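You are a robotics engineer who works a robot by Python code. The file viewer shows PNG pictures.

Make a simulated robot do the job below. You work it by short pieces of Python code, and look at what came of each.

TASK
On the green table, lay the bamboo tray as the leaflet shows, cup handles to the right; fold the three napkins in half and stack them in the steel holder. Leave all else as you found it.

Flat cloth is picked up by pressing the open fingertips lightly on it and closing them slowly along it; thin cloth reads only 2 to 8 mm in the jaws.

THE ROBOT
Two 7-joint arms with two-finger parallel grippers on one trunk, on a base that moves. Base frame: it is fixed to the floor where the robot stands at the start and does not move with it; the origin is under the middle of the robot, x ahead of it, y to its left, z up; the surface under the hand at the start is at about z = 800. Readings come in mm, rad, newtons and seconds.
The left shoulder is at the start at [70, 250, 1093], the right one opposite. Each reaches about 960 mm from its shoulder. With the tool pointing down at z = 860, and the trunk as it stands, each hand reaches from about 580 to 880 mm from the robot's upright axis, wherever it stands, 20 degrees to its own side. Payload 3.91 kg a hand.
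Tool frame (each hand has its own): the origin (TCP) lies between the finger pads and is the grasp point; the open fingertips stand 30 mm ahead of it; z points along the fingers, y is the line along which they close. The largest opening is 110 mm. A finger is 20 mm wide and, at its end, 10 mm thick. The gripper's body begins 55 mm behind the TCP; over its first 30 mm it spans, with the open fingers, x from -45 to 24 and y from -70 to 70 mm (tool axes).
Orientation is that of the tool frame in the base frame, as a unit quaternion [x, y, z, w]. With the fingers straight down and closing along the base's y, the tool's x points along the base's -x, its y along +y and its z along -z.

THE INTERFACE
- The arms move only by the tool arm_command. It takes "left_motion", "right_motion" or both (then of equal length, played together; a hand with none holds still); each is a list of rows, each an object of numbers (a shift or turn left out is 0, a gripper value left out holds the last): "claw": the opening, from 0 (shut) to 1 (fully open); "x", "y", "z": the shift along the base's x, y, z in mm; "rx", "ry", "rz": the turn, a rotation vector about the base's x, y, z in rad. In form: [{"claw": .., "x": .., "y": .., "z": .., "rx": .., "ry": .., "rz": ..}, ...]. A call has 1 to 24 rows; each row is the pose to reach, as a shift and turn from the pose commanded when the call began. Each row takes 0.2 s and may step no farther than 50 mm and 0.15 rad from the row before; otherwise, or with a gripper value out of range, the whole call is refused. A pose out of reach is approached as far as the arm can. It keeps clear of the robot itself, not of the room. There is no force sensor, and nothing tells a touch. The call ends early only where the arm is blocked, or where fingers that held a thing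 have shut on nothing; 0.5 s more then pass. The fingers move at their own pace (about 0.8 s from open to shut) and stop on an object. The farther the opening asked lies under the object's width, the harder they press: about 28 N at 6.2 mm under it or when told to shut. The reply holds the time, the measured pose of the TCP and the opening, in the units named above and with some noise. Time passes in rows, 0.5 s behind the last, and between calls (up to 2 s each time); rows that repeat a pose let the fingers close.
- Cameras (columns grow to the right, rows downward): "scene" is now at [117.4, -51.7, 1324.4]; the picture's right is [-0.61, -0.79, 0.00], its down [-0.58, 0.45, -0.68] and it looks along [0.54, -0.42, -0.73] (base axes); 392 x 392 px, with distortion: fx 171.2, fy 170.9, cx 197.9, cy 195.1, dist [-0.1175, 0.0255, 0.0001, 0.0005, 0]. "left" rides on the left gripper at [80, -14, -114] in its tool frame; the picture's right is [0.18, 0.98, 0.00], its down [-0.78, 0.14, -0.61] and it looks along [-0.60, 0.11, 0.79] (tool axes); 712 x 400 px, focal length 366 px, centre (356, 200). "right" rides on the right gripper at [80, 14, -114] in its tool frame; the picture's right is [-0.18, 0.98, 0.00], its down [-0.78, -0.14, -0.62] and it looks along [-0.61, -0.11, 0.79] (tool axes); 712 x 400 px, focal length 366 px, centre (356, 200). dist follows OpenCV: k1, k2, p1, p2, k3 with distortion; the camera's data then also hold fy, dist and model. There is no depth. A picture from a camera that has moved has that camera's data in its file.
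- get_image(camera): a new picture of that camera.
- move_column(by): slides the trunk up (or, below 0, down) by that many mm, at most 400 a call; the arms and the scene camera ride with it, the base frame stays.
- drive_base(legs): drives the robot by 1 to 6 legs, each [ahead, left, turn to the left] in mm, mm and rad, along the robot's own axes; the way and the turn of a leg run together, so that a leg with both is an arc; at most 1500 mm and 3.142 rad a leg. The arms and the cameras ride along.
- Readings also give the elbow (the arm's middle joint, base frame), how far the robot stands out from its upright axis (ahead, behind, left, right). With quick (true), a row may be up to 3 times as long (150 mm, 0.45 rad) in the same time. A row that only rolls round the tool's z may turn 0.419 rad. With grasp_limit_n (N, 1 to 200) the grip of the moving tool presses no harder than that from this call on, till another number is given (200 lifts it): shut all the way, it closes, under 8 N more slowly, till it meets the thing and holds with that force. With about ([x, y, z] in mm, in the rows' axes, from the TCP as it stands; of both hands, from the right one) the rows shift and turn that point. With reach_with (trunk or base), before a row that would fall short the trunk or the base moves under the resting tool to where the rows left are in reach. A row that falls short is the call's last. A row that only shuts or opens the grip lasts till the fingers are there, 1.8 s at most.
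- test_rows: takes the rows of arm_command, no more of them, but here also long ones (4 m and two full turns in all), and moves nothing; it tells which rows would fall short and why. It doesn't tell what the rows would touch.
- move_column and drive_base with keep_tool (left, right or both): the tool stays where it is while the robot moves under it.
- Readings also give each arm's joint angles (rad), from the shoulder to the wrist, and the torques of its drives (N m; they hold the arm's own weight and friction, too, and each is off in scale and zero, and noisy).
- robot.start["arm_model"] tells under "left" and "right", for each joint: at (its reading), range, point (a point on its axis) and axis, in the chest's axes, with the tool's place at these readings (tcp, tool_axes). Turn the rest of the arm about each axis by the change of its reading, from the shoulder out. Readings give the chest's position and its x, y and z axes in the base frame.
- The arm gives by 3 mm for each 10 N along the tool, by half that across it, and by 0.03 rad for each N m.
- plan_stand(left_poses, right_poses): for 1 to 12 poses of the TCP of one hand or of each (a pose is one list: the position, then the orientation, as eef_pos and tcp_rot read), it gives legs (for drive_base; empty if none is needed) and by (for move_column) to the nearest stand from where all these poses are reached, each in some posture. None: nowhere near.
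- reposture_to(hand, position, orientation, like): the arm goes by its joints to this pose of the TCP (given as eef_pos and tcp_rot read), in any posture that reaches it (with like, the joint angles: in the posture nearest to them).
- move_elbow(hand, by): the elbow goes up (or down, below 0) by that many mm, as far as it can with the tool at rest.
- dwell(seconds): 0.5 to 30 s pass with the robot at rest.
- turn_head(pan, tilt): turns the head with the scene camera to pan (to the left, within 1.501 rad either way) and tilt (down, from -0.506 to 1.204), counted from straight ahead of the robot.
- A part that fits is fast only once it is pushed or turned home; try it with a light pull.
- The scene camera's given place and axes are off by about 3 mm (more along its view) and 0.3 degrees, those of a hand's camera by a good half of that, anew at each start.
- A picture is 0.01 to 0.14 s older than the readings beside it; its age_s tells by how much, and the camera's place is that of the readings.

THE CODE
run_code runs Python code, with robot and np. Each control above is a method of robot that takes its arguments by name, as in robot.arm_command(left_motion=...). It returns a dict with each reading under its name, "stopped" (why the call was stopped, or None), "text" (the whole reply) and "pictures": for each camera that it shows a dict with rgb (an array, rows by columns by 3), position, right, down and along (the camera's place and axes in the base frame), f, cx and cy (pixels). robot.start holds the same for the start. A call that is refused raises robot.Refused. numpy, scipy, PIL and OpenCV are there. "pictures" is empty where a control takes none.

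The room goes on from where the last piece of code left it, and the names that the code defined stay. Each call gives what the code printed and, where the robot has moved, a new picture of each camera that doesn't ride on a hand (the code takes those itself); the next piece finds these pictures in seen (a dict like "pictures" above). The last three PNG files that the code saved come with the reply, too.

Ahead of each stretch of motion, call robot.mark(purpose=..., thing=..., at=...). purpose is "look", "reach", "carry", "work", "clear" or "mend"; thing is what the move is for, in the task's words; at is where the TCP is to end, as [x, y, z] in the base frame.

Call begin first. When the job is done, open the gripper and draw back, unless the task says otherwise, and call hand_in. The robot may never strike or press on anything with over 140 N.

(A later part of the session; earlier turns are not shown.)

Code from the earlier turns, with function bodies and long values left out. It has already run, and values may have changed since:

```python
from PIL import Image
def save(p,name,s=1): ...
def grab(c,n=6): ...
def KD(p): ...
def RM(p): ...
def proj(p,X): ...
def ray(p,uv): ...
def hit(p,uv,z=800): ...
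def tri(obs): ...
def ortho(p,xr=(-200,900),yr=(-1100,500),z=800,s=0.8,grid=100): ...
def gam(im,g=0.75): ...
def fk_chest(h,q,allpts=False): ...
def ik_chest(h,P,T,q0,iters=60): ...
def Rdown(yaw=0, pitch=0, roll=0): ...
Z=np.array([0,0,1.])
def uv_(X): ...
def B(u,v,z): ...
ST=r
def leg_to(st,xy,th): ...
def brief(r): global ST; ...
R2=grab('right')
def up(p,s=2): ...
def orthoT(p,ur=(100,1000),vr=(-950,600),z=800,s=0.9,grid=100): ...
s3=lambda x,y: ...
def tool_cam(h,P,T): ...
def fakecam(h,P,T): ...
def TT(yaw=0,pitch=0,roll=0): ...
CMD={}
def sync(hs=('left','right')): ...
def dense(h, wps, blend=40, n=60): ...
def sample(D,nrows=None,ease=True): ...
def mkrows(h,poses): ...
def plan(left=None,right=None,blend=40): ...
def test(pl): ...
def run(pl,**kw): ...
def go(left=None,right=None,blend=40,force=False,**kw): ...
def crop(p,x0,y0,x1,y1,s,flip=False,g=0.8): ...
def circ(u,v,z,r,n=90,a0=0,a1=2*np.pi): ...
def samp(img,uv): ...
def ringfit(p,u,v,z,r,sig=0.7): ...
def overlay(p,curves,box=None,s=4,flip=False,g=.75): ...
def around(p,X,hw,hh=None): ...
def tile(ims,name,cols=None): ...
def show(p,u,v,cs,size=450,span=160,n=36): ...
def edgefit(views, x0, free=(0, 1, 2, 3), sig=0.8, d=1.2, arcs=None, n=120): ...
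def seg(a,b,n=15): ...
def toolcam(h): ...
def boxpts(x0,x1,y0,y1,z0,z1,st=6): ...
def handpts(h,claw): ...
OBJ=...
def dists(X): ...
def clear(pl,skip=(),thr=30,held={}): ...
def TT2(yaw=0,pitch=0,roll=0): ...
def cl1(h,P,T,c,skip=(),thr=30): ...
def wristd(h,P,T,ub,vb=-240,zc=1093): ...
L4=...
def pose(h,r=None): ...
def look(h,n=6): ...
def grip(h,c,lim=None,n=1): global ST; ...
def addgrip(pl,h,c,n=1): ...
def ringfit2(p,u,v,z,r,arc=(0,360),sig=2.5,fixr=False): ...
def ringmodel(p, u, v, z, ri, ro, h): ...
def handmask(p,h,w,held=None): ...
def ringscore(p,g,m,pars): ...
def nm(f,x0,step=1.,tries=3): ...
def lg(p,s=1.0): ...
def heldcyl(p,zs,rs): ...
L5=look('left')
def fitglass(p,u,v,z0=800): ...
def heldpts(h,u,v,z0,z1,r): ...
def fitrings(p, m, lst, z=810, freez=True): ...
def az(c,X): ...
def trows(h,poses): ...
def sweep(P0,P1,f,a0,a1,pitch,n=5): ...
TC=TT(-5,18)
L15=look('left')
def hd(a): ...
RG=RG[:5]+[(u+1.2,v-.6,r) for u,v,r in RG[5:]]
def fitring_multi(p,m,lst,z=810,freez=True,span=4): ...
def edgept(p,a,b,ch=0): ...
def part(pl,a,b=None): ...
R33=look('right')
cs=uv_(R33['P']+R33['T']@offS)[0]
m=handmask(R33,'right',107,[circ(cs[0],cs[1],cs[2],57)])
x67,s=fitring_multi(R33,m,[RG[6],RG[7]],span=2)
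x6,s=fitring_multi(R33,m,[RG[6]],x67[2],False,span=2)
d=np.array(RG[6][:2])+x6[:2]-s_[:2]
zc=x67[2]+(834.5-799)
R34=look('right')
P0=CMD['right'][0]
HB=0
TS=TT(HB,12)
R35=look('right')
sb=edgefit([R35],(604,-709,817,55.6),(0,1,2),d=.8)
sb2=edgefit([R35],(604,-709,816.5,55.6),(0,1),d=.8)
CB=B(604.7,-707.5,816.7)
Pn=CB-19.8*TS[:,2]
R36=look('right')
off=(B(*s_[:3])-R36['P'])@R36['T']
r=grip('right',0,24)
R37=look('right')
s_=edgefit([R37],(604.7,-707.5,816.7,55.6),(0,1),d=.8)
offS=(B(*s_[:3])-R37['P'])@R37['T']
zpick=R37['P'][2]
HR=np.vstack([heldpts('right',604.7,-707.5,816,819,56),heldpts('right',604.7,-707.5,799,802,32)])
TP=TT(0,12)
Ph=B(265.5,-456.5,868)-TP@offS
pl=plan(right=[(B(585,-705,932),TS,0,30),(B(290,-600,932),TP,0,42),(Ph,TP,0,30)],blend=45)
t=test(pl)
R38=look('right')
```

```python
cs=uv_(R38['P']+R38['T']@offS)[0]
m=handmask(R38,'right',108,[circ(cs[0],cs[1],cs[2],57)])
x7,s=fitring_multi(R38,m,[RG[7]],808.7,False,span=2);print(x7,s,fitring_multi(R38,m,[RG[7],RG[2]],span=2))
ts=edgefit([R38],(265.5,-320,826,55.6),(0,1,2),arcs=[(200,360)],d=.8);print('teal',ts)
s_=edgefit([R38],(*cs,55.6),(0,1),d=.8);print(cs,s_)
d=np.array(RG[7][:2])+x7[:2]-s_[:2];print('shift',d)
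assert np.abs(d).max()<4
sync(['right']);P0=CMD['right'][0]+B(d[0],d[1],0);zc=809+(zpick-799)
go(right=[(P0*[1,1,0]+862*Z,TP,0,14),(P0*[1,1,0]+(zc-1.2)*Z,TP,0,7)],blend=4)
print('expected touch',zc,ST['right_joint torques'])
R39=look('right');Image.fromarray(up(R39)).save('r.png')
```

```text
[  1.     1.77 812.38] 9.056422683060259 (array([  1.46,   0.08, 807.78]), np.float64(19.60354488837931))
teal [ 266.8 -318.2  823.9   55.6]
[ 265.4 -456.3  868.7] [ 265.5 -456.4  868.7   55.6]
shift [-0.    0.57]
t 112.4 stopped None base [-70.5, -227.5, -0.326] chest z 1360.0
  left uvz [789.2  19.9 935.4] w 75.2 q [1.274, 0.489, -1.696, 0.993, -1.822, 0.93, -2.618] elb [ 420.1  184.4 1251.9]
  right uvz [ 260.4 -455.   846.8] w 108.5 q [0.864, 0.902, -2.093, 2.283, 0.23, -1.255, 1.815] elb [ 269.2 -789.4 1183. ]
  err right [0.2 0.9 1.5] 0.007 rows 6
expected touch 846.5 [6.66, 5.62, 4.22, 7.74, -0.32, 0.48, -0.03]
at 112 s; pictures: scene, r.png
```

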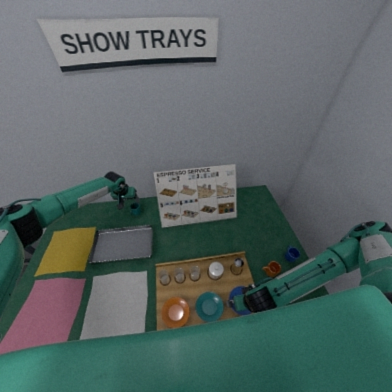

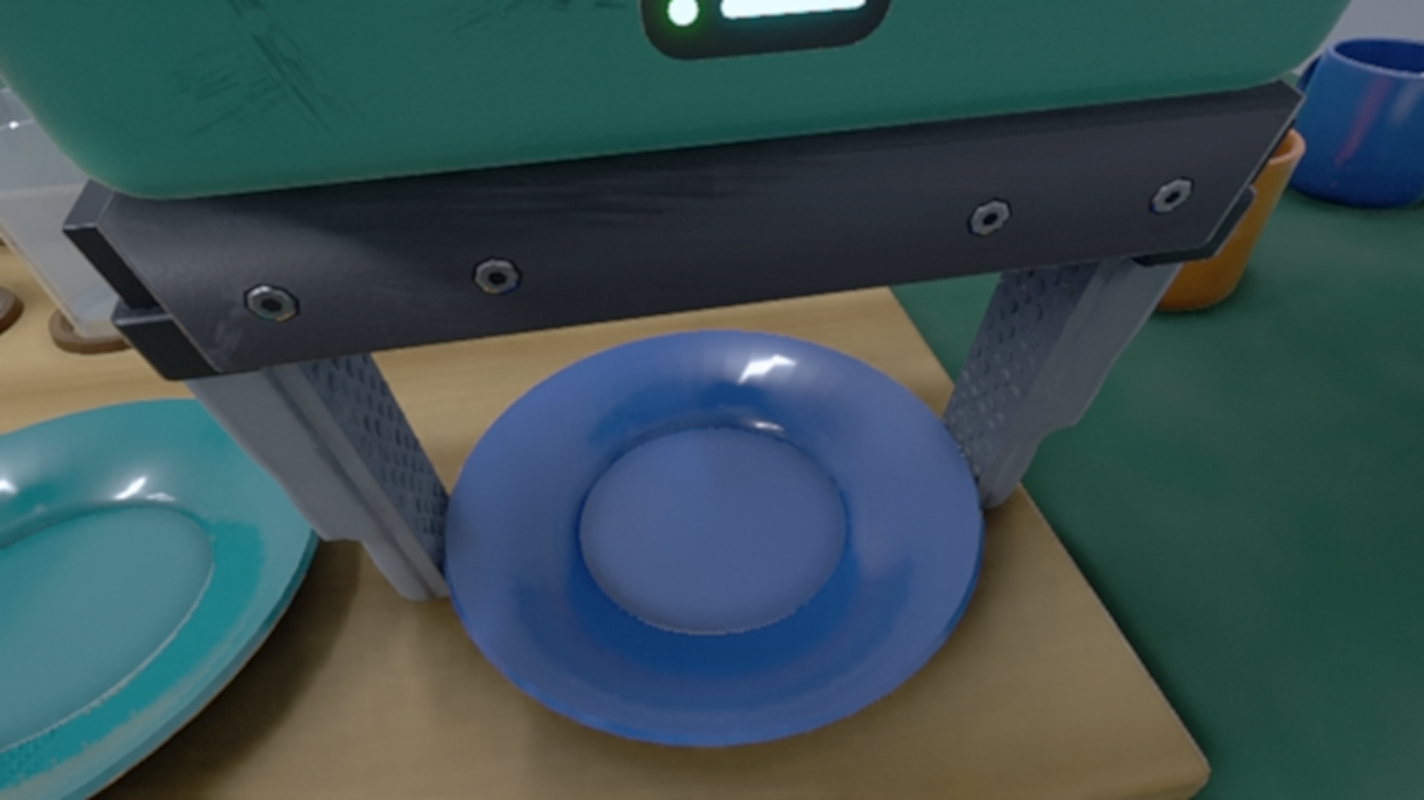

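```python
robot.mark(purpose='clear',thing='blue saucer',at=B(238,-457,895).tolist())
run({'right':[(CMD['right'][0]+B(0,.7,1.3),TP,1.)]})
sync(['right']);P0=CMD['right'][0]
OBJ['sB']=[265.5,-455.5,810,829,55.5];OBJ['cB']=[410,-755,800,857,27]
tc=edgefit([L15],(815,13,855,26.5),(0,1,3),d=.8);print('teal cup',tc,edgefit([L15,L4,L5],(815,13,855,26.5),d=.8))
for psi in (25,35):
    T1=TT(psi,0);T2=TT(psi-85,0)
    print(psi,trows('right',[(B(240,-470,900),TT(5,6)),(B(410,-755,930),T1),(B(410,-755,850),T1),(B(400,-745,935),T1),(B(290,-600,935),TT(psi-45,0)),(B(265,-456,900),T2),(B(265,-456,865),T2),(B(265,-456,935),T2),(B(363,-631,935),TT(-65,0)),(B(363,-631,850),TT(-65,0)),(B(363,-631,960),TT(-65,0)),(B(300,-450,960),TT(0,0)),(B(280,-300,960),TT(70,0)),(B(265,-185,930),TT(132,0)),(B(265,-185,865),TT(132,0))]))
```

```text
t 113.4 stopped None base [-70.5, -227.5, -0.326] chest z 1359.9
  left uvz [789.2  19.9 935.3] w 75.2 q [1.274, 0.489, -1.696, 0.993, -1.822, 0.93, -2.618] elb [ 420.1  184.4 1251.9]
  right uvz [ 260.4 -455.   846. ] w 110.0 q [0.862, 0.902, -2.093, 2.283, 0.23, -1.253, 1.815] elb [ 269.2 -789.4 1183. ]
  err right [ 0.2  0.2 -0.6] 0.009 rows 1
teal cup [814.8  13.1 855.   25.1] [815.4  15.6 855.2  25.3]
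25 every row is in reach
35 every row is in reach
at 113 s; pictures: scene
```

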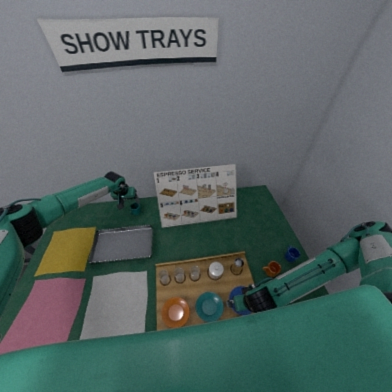

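```python
T1=TT(28,0)
pl=plan(right=[(P0-20*hd(0)+2*Z,TP,1,14),(P0-24*hd(0)+50*Z,TT(1,10),1,35),(B(300,-620,925),TT(14,4),.85),(B(410,-755,925),T1,.7)],blend=30)
clear(pl,thr=25);t=test(pl);print(t);assert 'every row' in t
robot.mark(purpose='reach',thing='blue cup',at=B(410,-755,925).tolist())
run(pl)
R40=look('right')
cb=edgefit([R40],(410,-755,855,26),(0,1,3),d=.8);print(cb)
tile([overlay(R40,[circ(*cb,40),circ(cb[0],cb[1],799,24,40)],None,2,True),overlay(L15,[circ(*tc,40),circ(tc[0],tc[1],800,24,40)],around(L15,B(815,15,830),100),4,True)],'a.png',1)
```

```text
right 12 rows; {'fing-sT': (13, 0), 'fing-sB': (-1, 0), 'fing-table': (15, 0), 'fing-tray': (2, 0)}
hands apart 535
every row is in reach
t 117.0 stopped None base [-70.5, -227.5, -0.326] chest z 1359.8
  left uvz [789.2  19.2 935.4] w 75.2 q [1.274, 0.489, -1.696, 0.995, -1.822, 0.93, -2.618] elb [ 420.1  184.4 1251.9]
  right uvz [ 410.2 -756.1  924.7] w 76.1 q [1.306, 1.461, -1.972, 1.873, 1.304, -0.944, 0.023] elb [ 135.  -882.3 1335.8]
  err right [ 0.2 -1.1 -0.3] 0.007 rows 12
[ 408.2 -754.8  855.    24.6]
at 117 s; pictures: scene, a.png
```

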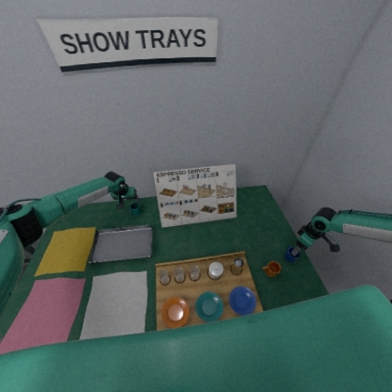

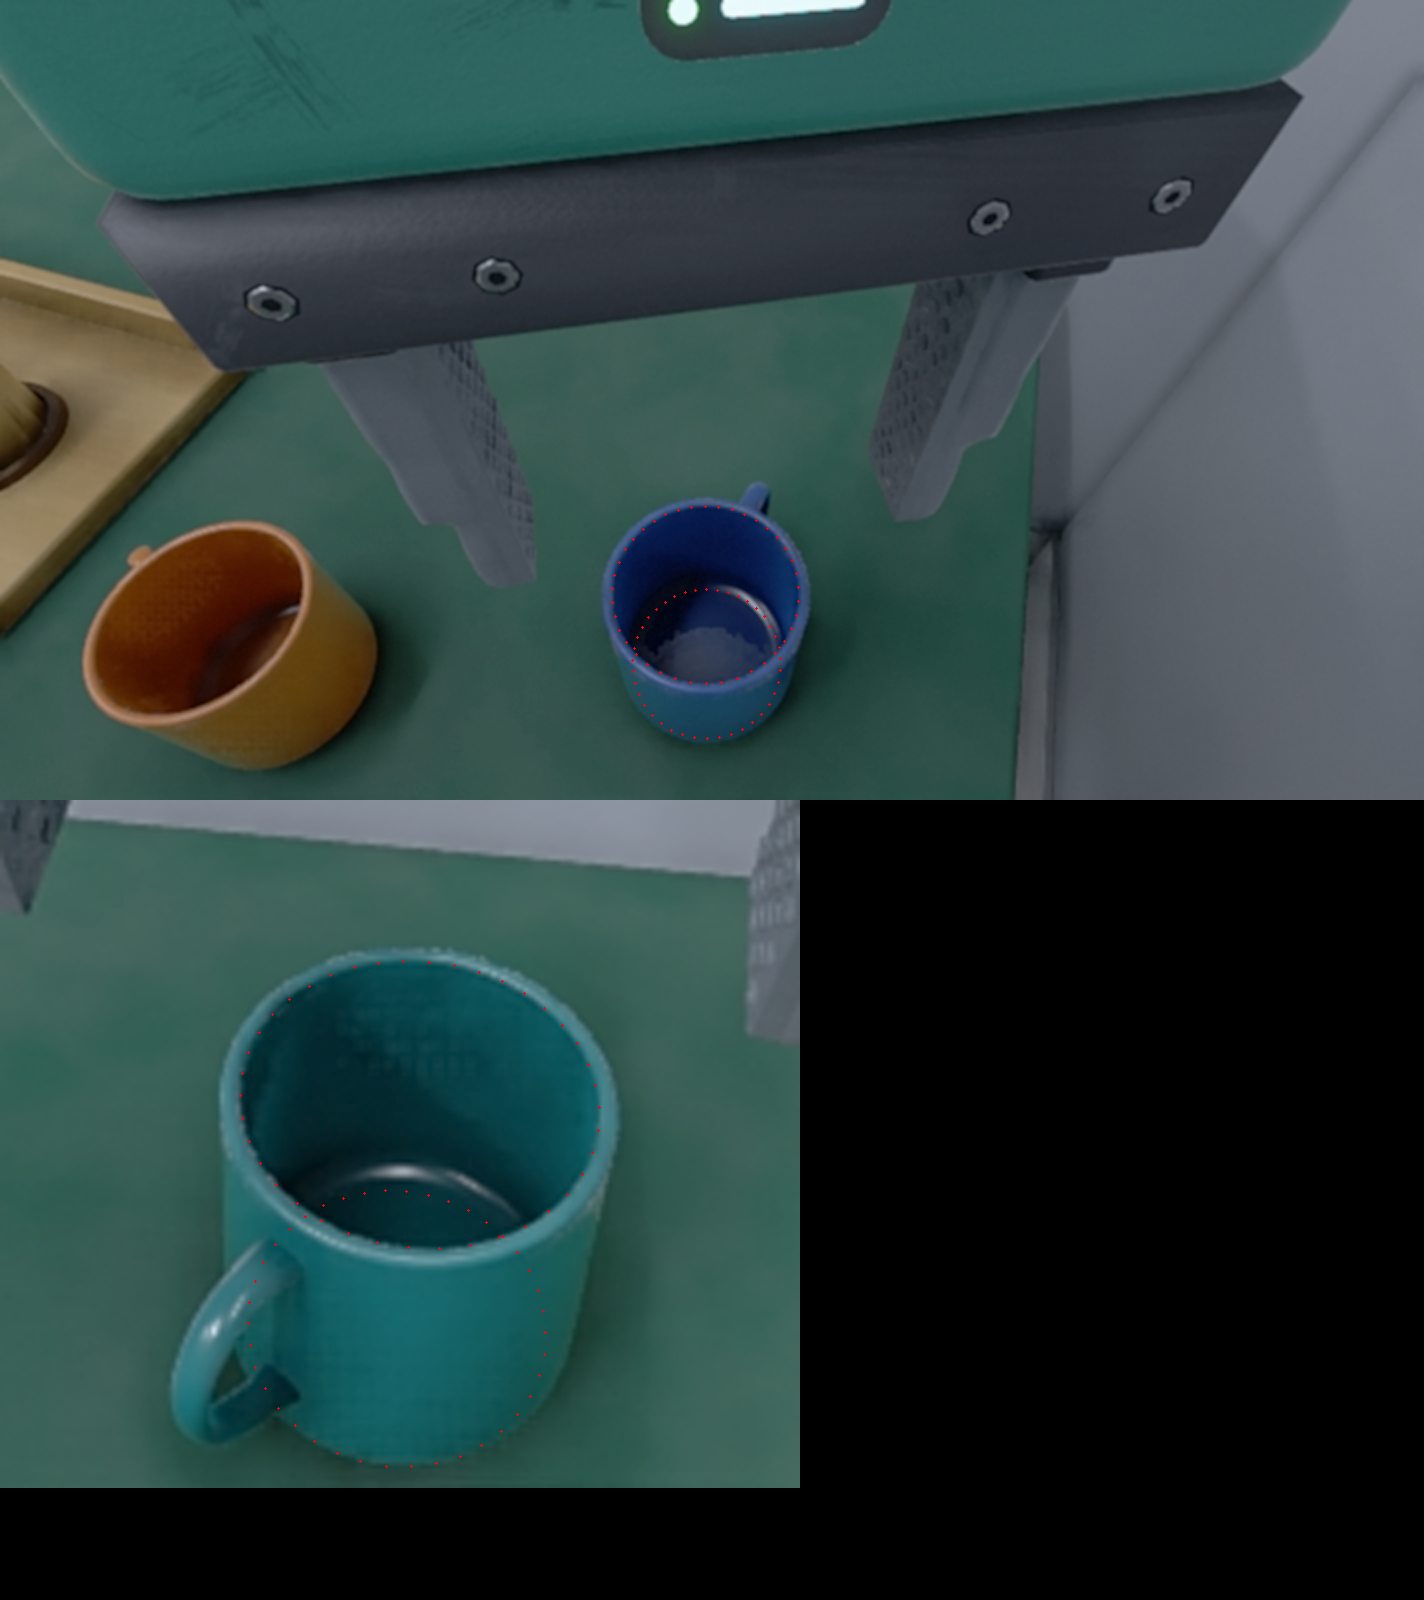

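```python
def handle(c,a,z0):
    t=np.linspace(-np.pi/2,np.pi/2,16);r=27+16.5*np.cos(t);z=z0+29+16*np.sin(t)
    return B(c[0],c[1],0)+r[:,None]*hd(a)+z[:,None]*Z
cb=edgefit([R40],(408.5,-754.8,853.5,24.9),(0,1,2),d=.8);tc=edgefit([L15],(814.5,13,856,24.9),(0,1,2),d=.8);co=edgefit([R40],(362,-631,853.5,24.9),(0,1,2),d=.8);print(cb,tc,co)
ims=[]
for p,c,As in ((R40,cb,(-10,0)),(L15,tc,(140,150)),(R2,(409.9,-754.9,853.5,24.9),(-10,0)),(R33,co,(68,78))):
    ims.append(overlay(p,[circ(*c,30)]+[handle(c,a,c[2]-55) for a in As],around(p,B(c[0],c[1],830) if p is not R33 else B(372,-600,830),85),4,True))
tile(ims,'a.png',2)
```

```text
[ 409.  -754.5  852.9   24.9] [813.8  13.2 856.3  24.9] [ 362.5 -631.1  852.9   24.9]
at 117 s; pictures: a.png
```

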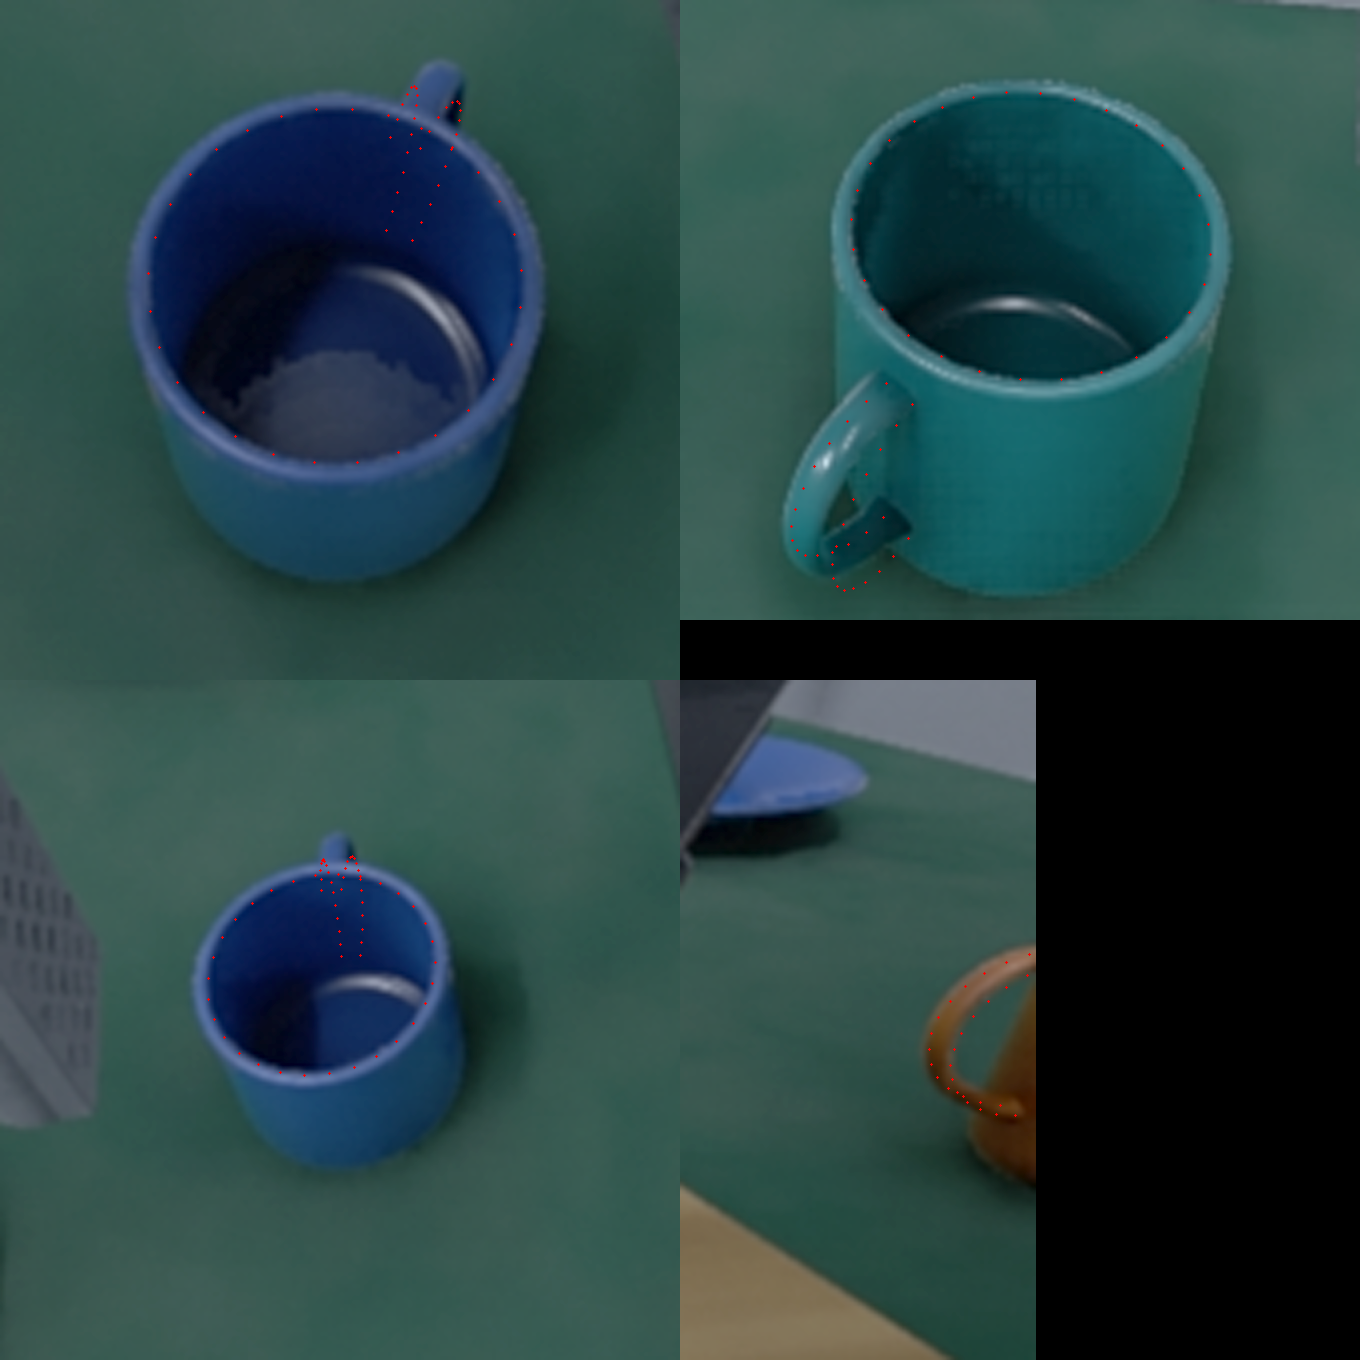

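```python
sync()
PBc=B(409,-754.5,850);PT=B(813.8,13.2,853)
robot.mark(purpose='reach',thing='blue and teal cups',at=PBc.tolist())
pl=addgrip(plan(left=[(PT,TC,.66,30)],right=[(PBc,T1,.66,30)]),'both',0)
t=test(pl);print(t);assert 'every row' in t
r=run(pl,grasp_limit_n=16)
assert 50<r['left_gripper_width']<57 and 50<r['right_gripper_width']<57
L16=look('left');R41=look('right')
cb2=edgefit([R41],(409,-754.5,852.9,24.9),(0,1),d=.8);tc2=edgefit([L16],(813.8,13.2,856.3,24.9),(0,1),d=.8);print(cb2,tc2)
offB=(B(*cb2[:3])-R41['P'])@R41['T'];offT=(B(*tc2[:3])-L16['P'])@L16['T'];print(offB,offT)
OBJ.pop('cB');OBJ.pop('cT')
HR=np.vstack([heldpts('right',409,-754.5,798,853,27.5),(handle(cb2,-4,798)-R41['P'])@R41['T']]);HL=np.vstack([heldpts('left',813.8,13.2,801,856,27.5),(handle(tc2,141.5,801)-L16['P'])@L16['T']])
sync()
T2=TT(28-86,0);TC2=TT(-5+128.5,18)
pl=plan(right=[(B(402,-750,945),T1,0,35),(B(285,-590,945),TT(-25,0),0),(B(265.5,-455.5,905),T2,0,35)],
        left=[(B(790,13,950),TC,0,35),(B(480,-20,975),TT(65,18),0),(B(275,-140,960),TC2,0)],blend=45)
clear(pl,held=dict(right=HR,left=HL),thr=30);t=test(pl);print(t);assert 'every row' in t
robot.mark(purpose='carry',thing='blue cup',at=B(265.5,-455.5,905).tolist())
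run(pl)
R42=look('right');L17=look('left')
tile([up(R42),up(L17)],'a.png',1)
```

```text
every row is in reach
t 120.6 stopped None base [-70.5, -227.5, -0.326] chest z 1360.7
  left uvz [814.   14.5 853.2] w 53.3 q [1.145, 0.274, -1.649, 0.559, -1.733, 0.82, -2.857] elb [ 429.6  103.1 1199. ]
  right uvz [ 408.6 -753.6  850.1] w 53.8 q [1.222, 1.325, -2.073, 1.735, 1.269, -0.766, 0.08] elb [ 180.5 -870.1 1313.2]
  err left [0.2 1.3 0.2] 0.008 rows 5
  err right [-0.4  0.9  0.1] 0.005 rows 5
[ 408.2 -753.2  852.9   24.9] [814.9  13.8 856.3  24.9]
[ 0.16  0.51 -2.8 ] [-1.81 -0.56 -2.68]
left 20 rows; {'fing-table': (30, 0), 'held-table': (9, 0)}
right 20 rows; {'fing-table': (26, 0), 'held-sB': (24, 19), 'held-table': (4, 0)}
hands apart 125
every row is in reach
t 125.8 stopped None base [-70.5, -227.5, -0.326] chest z 1361.0
  left uvz [ 274.7 -140.   959.4] w 53.3 q [1.037, 0.45, -1.796, 2.225, -1.988, 1.735, 0.874] elb [ 389.1  169.6 1169.9]
  right uvz [ 265.6 -455.9  905.9] w 53.8 q [0.976, 0.969, -1.974, 2.379, 0.646, -1.274, 2.642] elb [ 272.7 -806.1 1219.2]
  err left [-0.3 -0.  -0.6] 0.007 rows 20
  err right [ 0.1 -0.4  0.9] 0.005 rows 20
at 126 s; pictures: scene, a.png
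```

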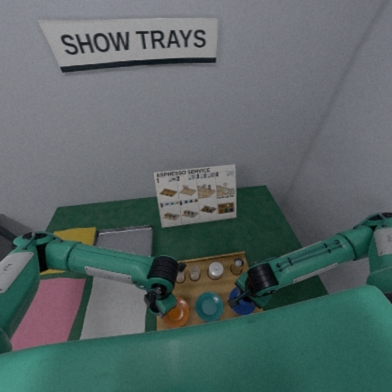

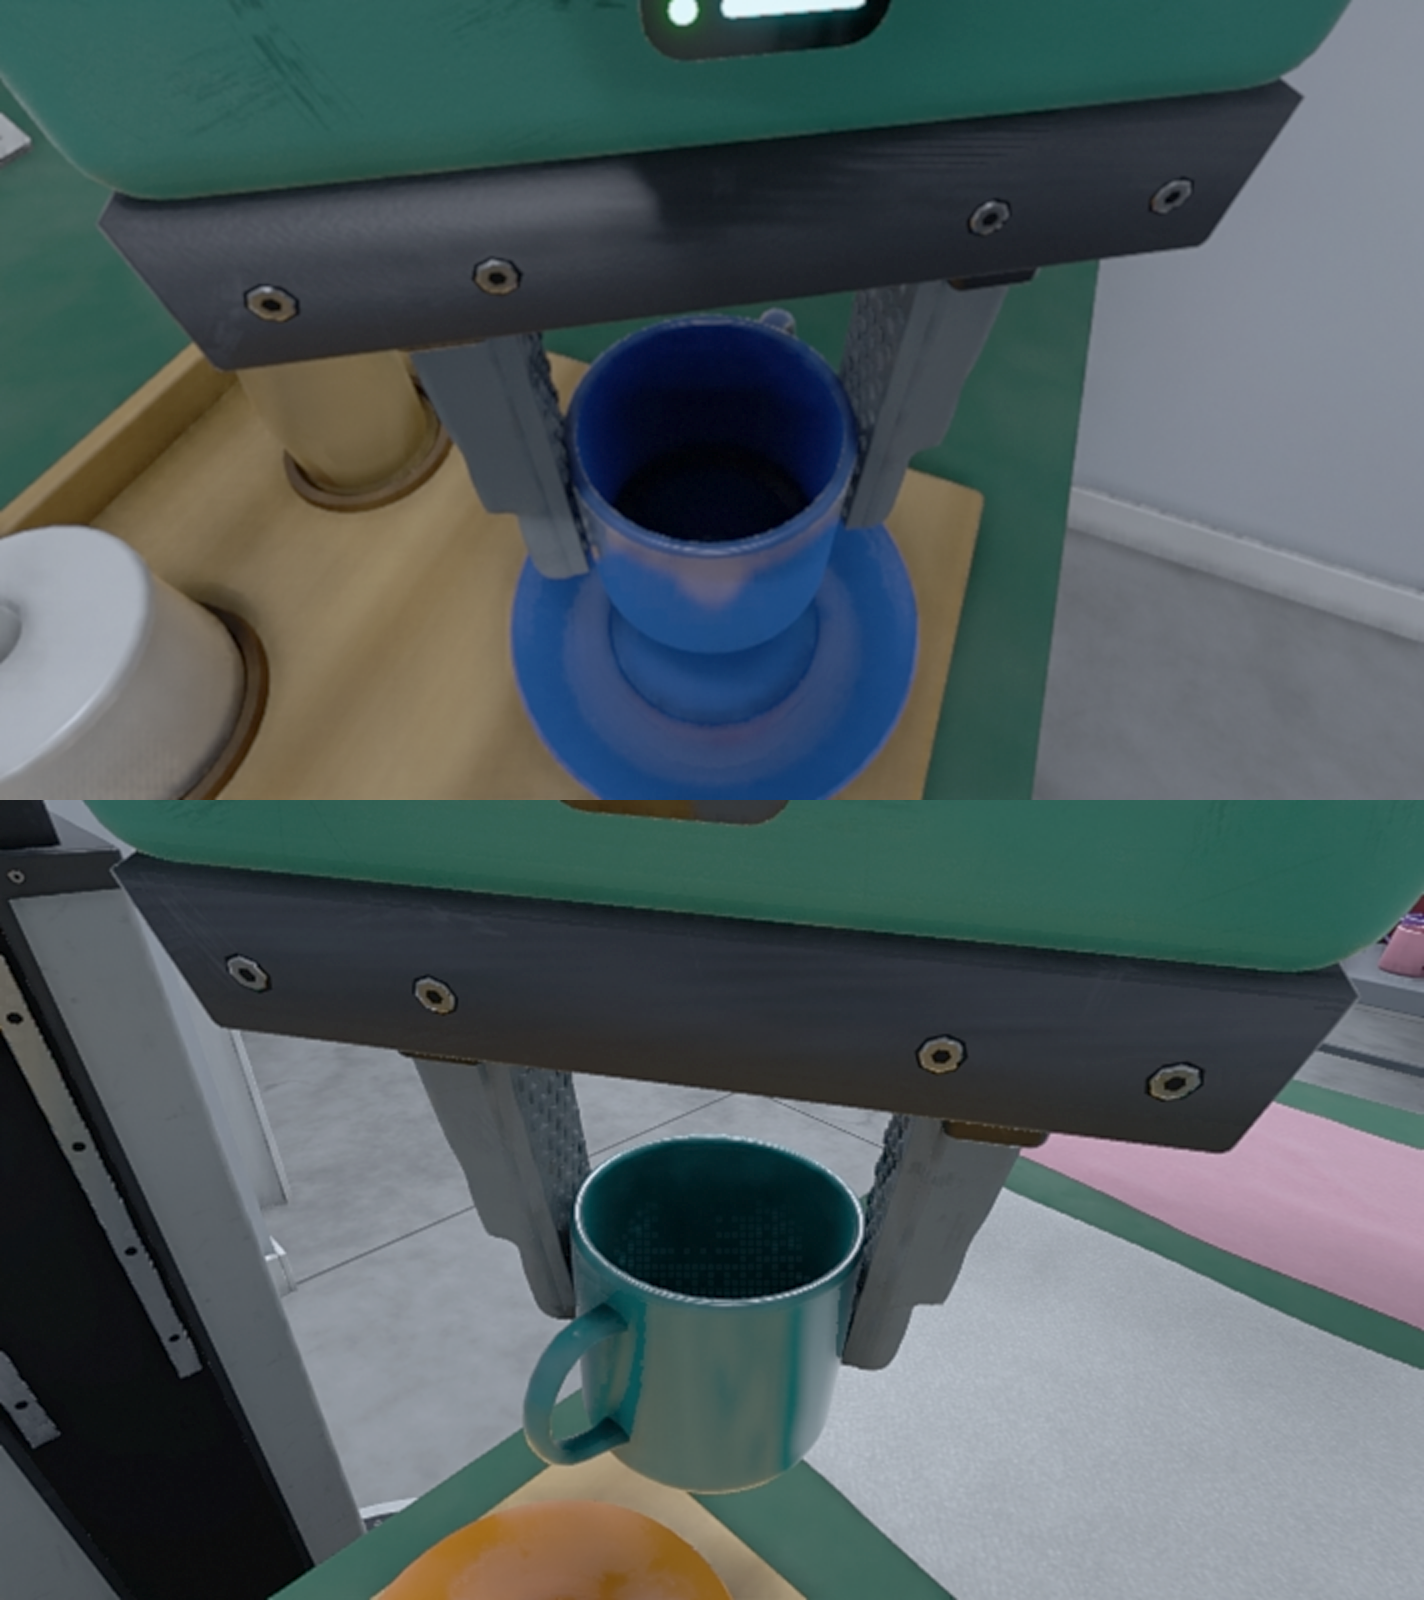

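```python
def place_cup(h,p,off,guess,arc,dz_bottom,T,hz=0):
    sa=edgefit([p],(*guess,825.5,55.6),(0,1,2),arcs=[arc],d=.8)
    wl=edgefit([p],(sa[0],sa[1],sa[2]-11,29.1),(0,1),arcs=[(hz+100,hz+260)],d=.8)
    cs=uv_(p['P']+p['T']@off)[0];cu=edgefit([p],(*cs,24.9),(0,1),d=.8)
    print('saucer',sa,'well',wl,'cup',cs,cu)
    Image.fromarray(overlay(p,[circ(*sa,60),circ(*wl,40),circ(*cu,40)],(180,0,540,260),3,True)).save('a.png')
    return sa,wl,cu
sa,wl,cu=place_cup('right',R42,offB,(265.5,-455.5),(-58+70,-58+290),52,T2,-58)
d=(sa[:2]+wl[:2])/2-cu[:2];print(d);assert np.abs(d).max()<5
sync(['right']);P0=CMD['right'][0]+B(d[0],d[1],0);zc=809+4+52.1
go(right=[(P0*[1,1,0]+880*Z,T2,0,14),(P0*[1,1,0]+(zc-1.2)*Z,T2,0,7)],blend=4)
print('expected touch',zc,ST['right_joint torques'])
R43=look('right');Image.fromarray(overlay(R43,[],(180,0,540,260),3,True)).save('b.png')
```

```text
saucer [ 266.2 -456.9  824.2   55.6] well [ 264.7 -455.4  813.2   29.1] cup [ 265.9 -455.5  908.7] [ 267.1 -456.3  908.7   24.9]
[-1.65  0.15]
t 127.2 stopped None base [-70.5, -227.5, -0.326] chest z 1361.2
  left uvz [ 274.5 -140.5  959.7] w 53.3 q [1.037, 0.449, -1.796, 2.224, -1.988, 1.735, 0.874] elb [ 389.1  169.6 1169.9]
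  right uvz [ 264.6 -455.8  867.2] w 53.8 q [0.906, 0.937, -1.979, 2.286, 0.59, -1.22, 2.635] elb [ 269.9 -797.5 1200.2]
  err right [ 0.7 -0.1  3.3] 0.007 rows 6
expected touch 865.1 [5.25, 3.3, 4.63, 5.92, -0.11, 1.0, -0.02]
at 127 s; pictures: scene, a.png, b.png
```

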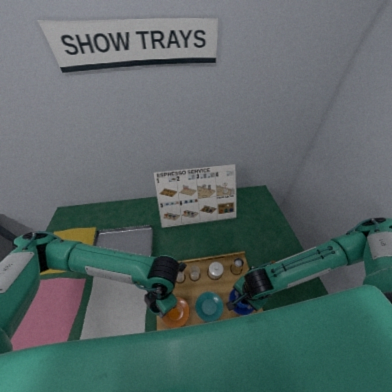

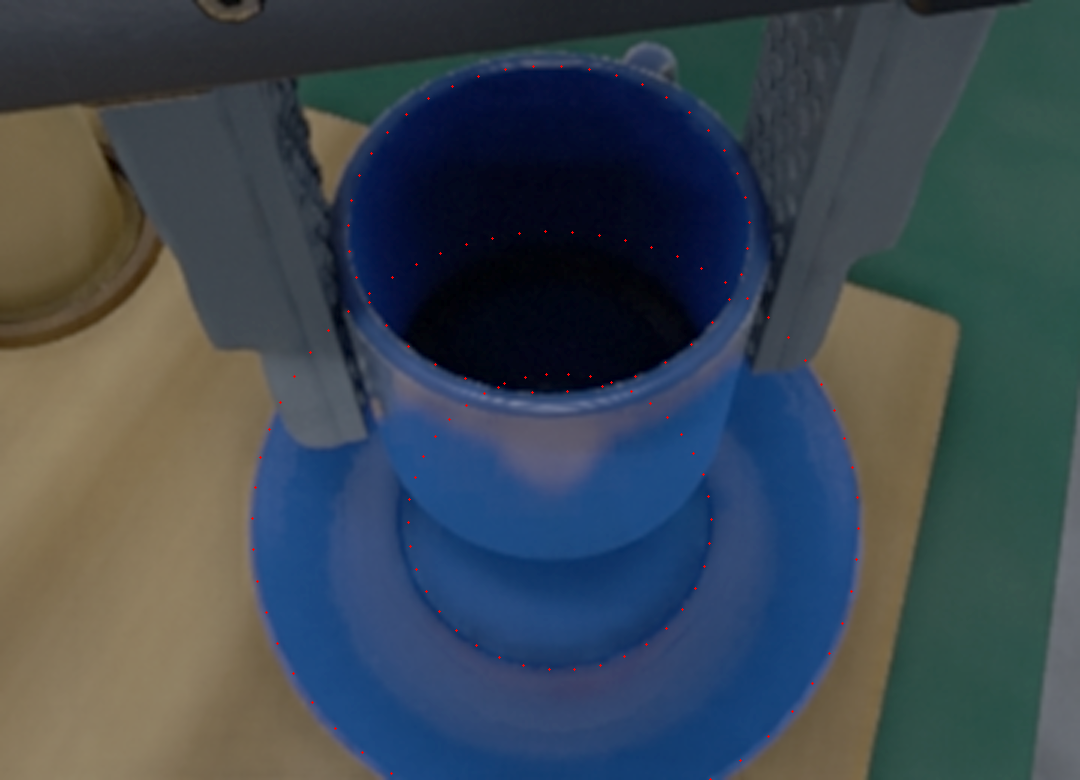

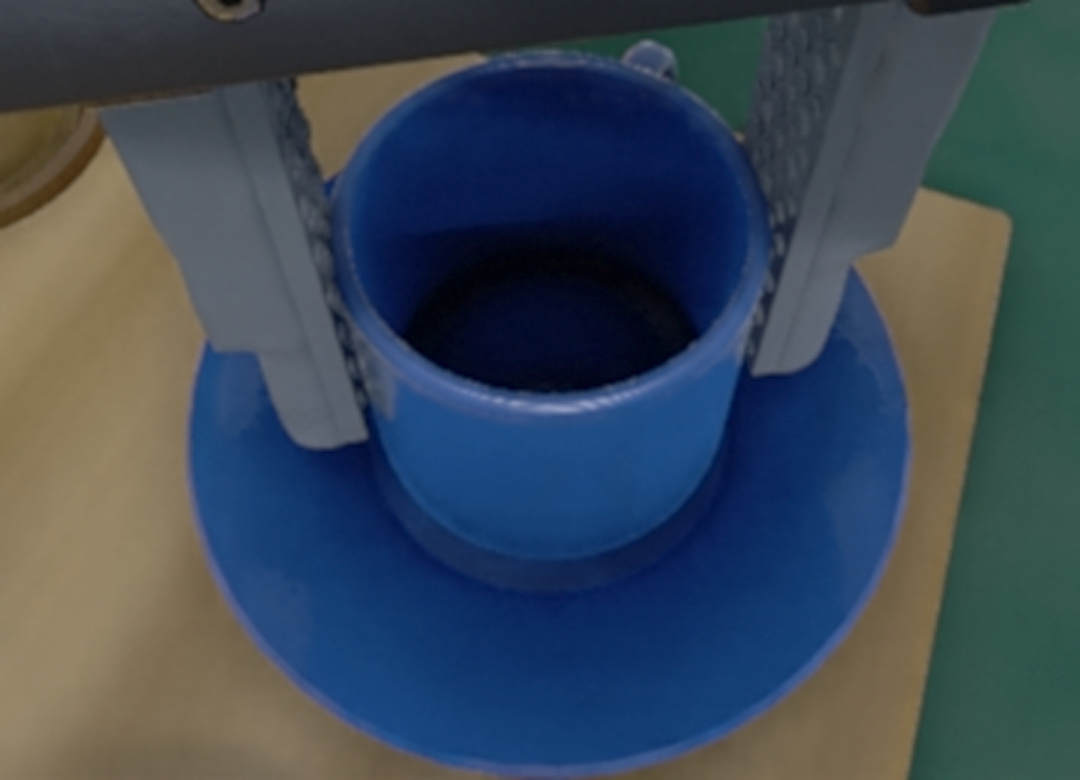

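```python
sa,wl,cu=place_cup('right',R43,offB,(265.5,-455.5),(-58+70,-58+290),52,T2,-58)
assert np.abs(sa[:2]-cu[:2]).max()<3
robot.mark(purpose='clear',thing='blue cup',at=B(268,-460,935).tolist())
run({'right':[(CMD['right'][0]+B(.5,0,3),T2,.66)]})
sync()
OBJ['cB']=[265.5,-456,814,871,27.5]
T3=TT(-66,0);Pl=B(268,-316,905)-TC2@(offT*[1,1,0])
pl=plan(right=[(B(266,-458,935),T2,.66,30),(B(362.5,-631,928),T3,.7,30)],left=[(B(272,-200,955),TC2,0,25),(B(268,-300,940),TC2,0,25),(Pl,TC2,0,20)],blend=30)
clear(pl,held=dict(left=HL),thr=25);t=test(pl);print(t);assert 'every row' in t
```

```text
saucer [ 266.4 -457.4  824.8   55.6] well [ 265.9 -455.9  813.8   29.1] cup [ 265.  -455.4  870. ] [ 265.7 -456.5  870.    24.9]
t 128.0 stopped None base [-70.5, -227.4, -0.326] chest z 1360.8
  left uvz [ 274.7 -140.3  959.7] w 53.3 q [1.038, 0.449, -1.796, 2.225, -1.986, 1.735, 0.876] elb [ 389.1  169.6 1169.9]
  right uvz [ 264.4 -455.4  866.3] w 72.7 q [0.904, 0.934, -1.976, 2.283, 0.592, -1.227, 2.641] elb [ 271.  -797.3 1198.8]
  err right [-0.1  0.4 -0.6] 0.003 rows 1
left 10 rows; {'held-sT': (23, 9)}
right 10 rows; {'fing-sB': (14, 0), 'fing-cB': (8, 0)}
hands apart 56
every row is in reach
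at 128 s; pictures: scene, a.png
```

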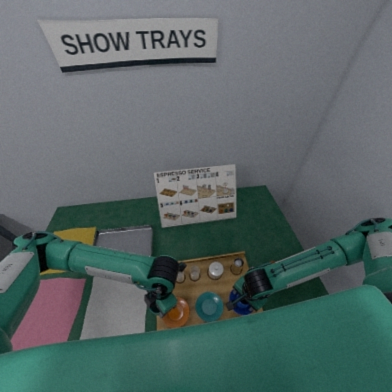

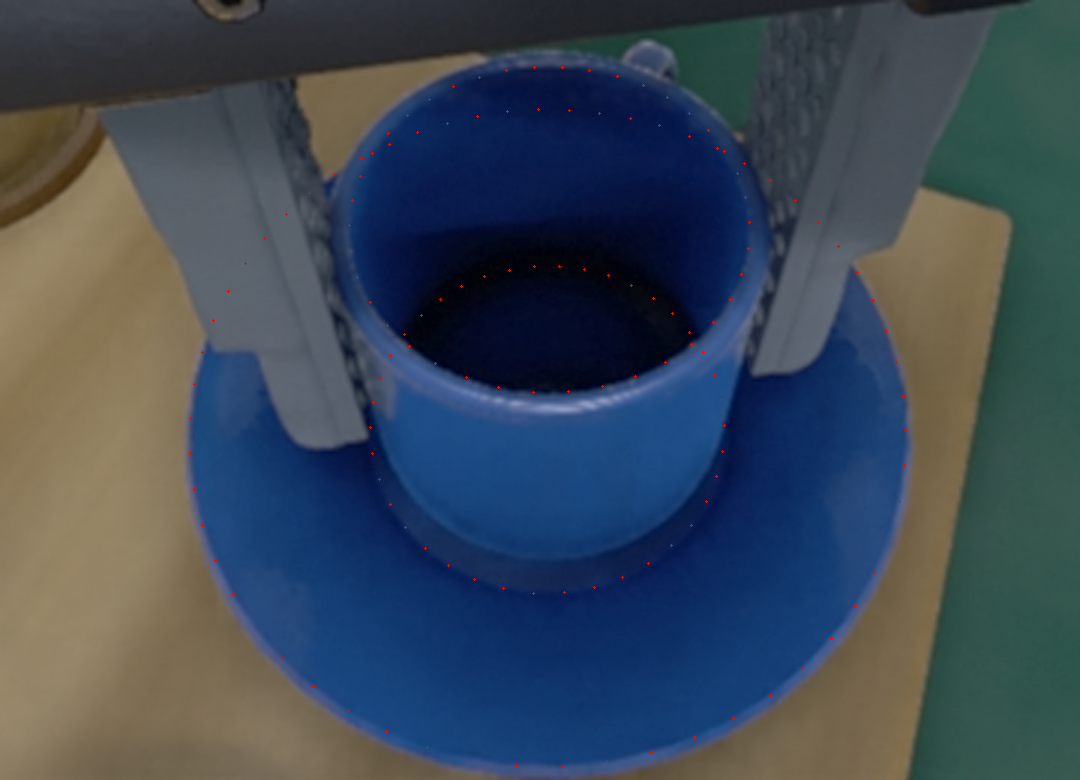

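```python
robot.mark(purpose='carry',thing='teal cup',at=Pl.tolist())
run(pl)
L18=look('left');R44=look('right')
sa,wl,cu=place_cup('left',L18,offT,(268,-315),(123+70,123+290),52,TC2,123)
co=edgefit([R44],(362.5,-631,853,24.9),(0,1,2),d=.8);print('orange cup',co)
Image.fromarray(overlay(R44,[circ(*co,30)]+[handle(co,a,co[2]-55) for a in (70,80)],around(R44,B(co[0],co[1],830),100),4,True)).save('b.png')
```

```text
t 130.6 stopped None base [-70.5, -227.5, -0.326] chest z 1361.1
  left uvz [ 268.6 -317.9  904.1] w 53.3 q [0.956, -0.012, -1.824, 1.775, -1.979, 1.686, 0.909] elb [ 398.2   -9.9 1127. ]
  right uvz [ 363.2 -631.8  927.8] w 75.8 q [1.169, 1.374, -1.906, 2.161, 1.037, -1.031, 2.107] elb [ 163.1 -875.  1317. ]
  err left [ 0.1 -0.1 -0.3] 0.003 rows 10
  err right [ 0.7 -0.8 -0.2] 0.007 rows 10
saucer [ 266.8 -314.3  826.8   55.6] well [ 267.7 -314.9  815.8   29.1] cup [ 268.6 -316.8  907.2] [ 268.5 -315.7  907.2   24.9]
orange cup [ 364.2 -629.2  853.1   24.9]
at 131 s; pictures: scene, a.png, b.png
```

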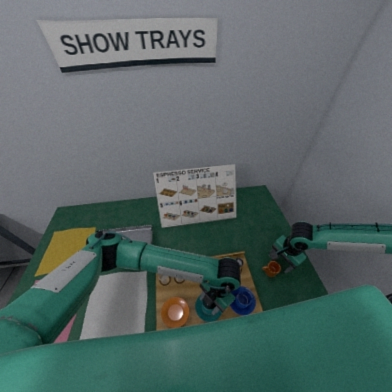

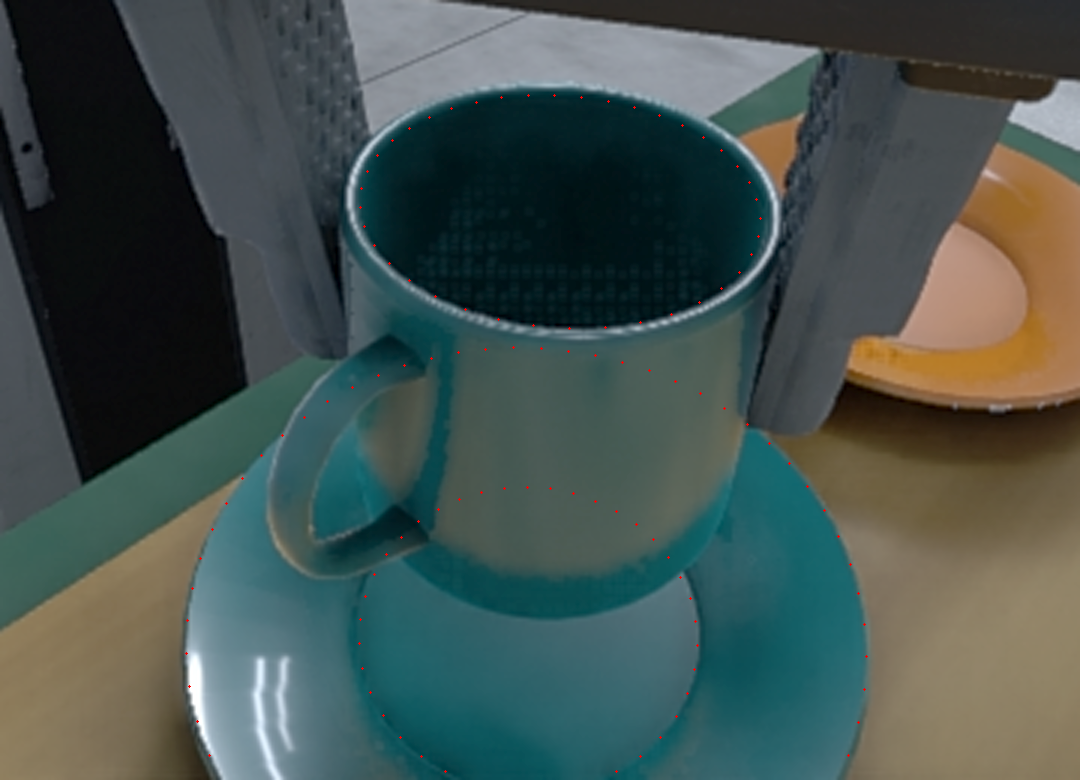

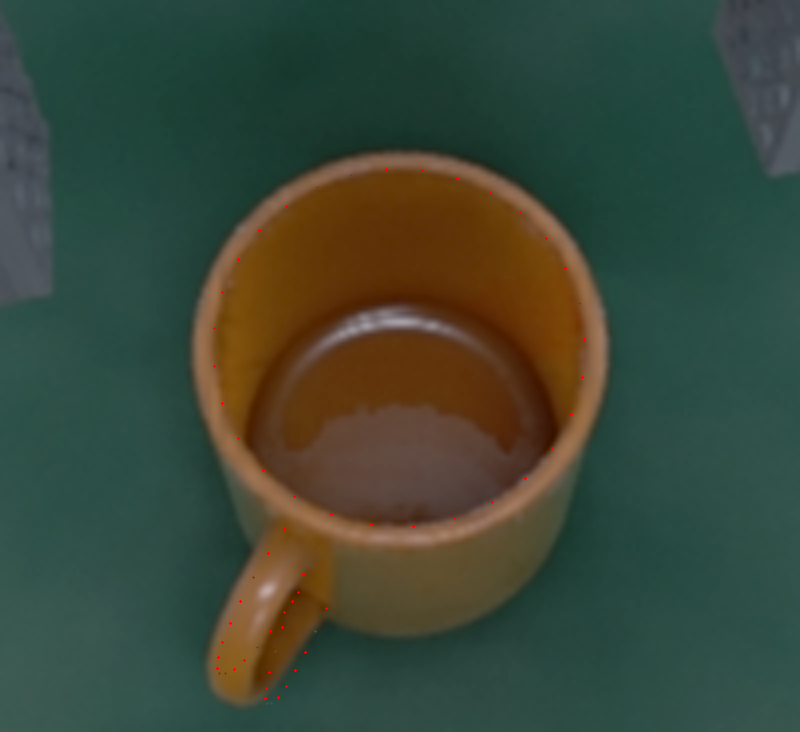

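```python
sync();P0=CMD['left'][0]+B(-1.3,1.4,0);POc=B(364.2,-629.2,850)
robot.mark(purpose='carry',thing='teal cup',at=(P0*[1,1,0]+868*Z).tolist())
pl=plan(left=[(P0*[1,1,0]+882*Z,TC2,0,14),(P0*[1,1,0]+867.8*Z,TC2,0,7)],right=[(POc,T3,.66,30)],blend=4)
clear(pl,thr=15);run(pl)
L19=look('left')
sa,wl,cu=place_cup('left',L19,offT,(267,-314.5),(123+70,123+290),52,TC2,123)
```

```text
left 5 rows; {'fing-sT': (7, 4)}
right 5 rows; {'fing-cO': (7, 4)}
hands apart 84
t 132.0 stopped None base [-70.5, -227.5, -0.326] chest z 1361.1
  left uvz [ 267.4 -316.2  867.8] w 53.3 q [0.92, -0.012, -1.868, 1.709, -2.025, 1.63, 0.876] elb [ 388.8  -10.  1114.9]
  right uvz [ 363.3 -628.9  849.3] w 72.7 q [1.063, 1.239, -1.969, 2.002, 0.927, -0.897, 2.194] elb [ 201.9 -858.6 1283. ]
  err left [0.1 0.3 0. ] 0.003 rows 5
  err right [-0.9  0.3 -0.7] 0.008 rows 5
saucer [ 266.6 -314.3  828.1   55.6] well [ 264.  -309.7  817.1   29.1] cup [ 267.3 -315.1  870.9] [ 267.1 -313.8  870.9   24.9]
at 132 s; pictures: scene, a.png
```

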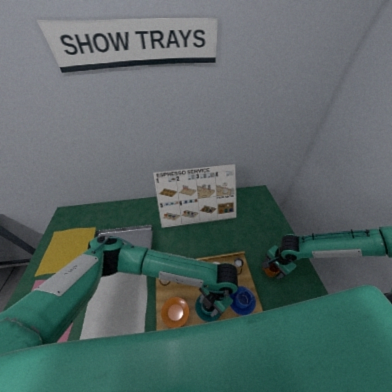

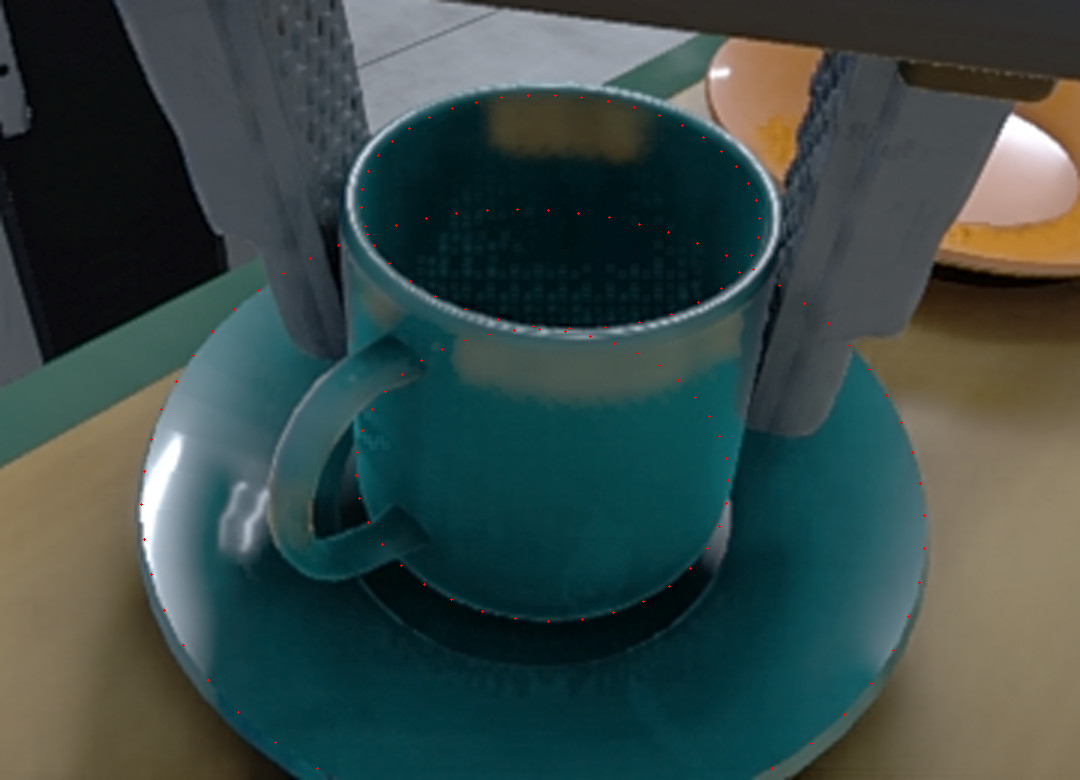

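```python
print(ST['left_joint torques'])
r=run({'left':[(CMD['left'][0]+B(.3,-.5,-2.2),TC2,0.)]*2,'right':[(CMD['right'][0],T3,0.)]*2},grasp_limit_n=16)
print(ST['left_joint torques'])
```

```text
[13.11, -6.54, 5.71, 7.33, 0.26, 0.01, 0.22]
t 132.9 stopped None base [-70.5, -227.4, -0.326] chest z 1361.1
  left uvz [ 267.2 -316.8  867.7] w 53.3 q [0.92, -0.014, -1.868, 1.705, -2.025, 1.632, 0.876] elb [ 388.9  -10.9 1114. ]
  right uvz [ 363.8 -629.5  850.4] w 54.7 q [1.065, 1.241, -1.967, 1.998, 0.935, -0.897, 2.185] elb [ 201.9 -858.6 1283. ]
  err left [-0.4  0.2  2.1] 0.004 rows 2
  err right [-0.4 -0.3  0.4] 0.007 rows 2
[12.36, -6.59, 5.75, 5.18, 0.0, -0.42, 0.24]
at 133 s; pictures: scene
```

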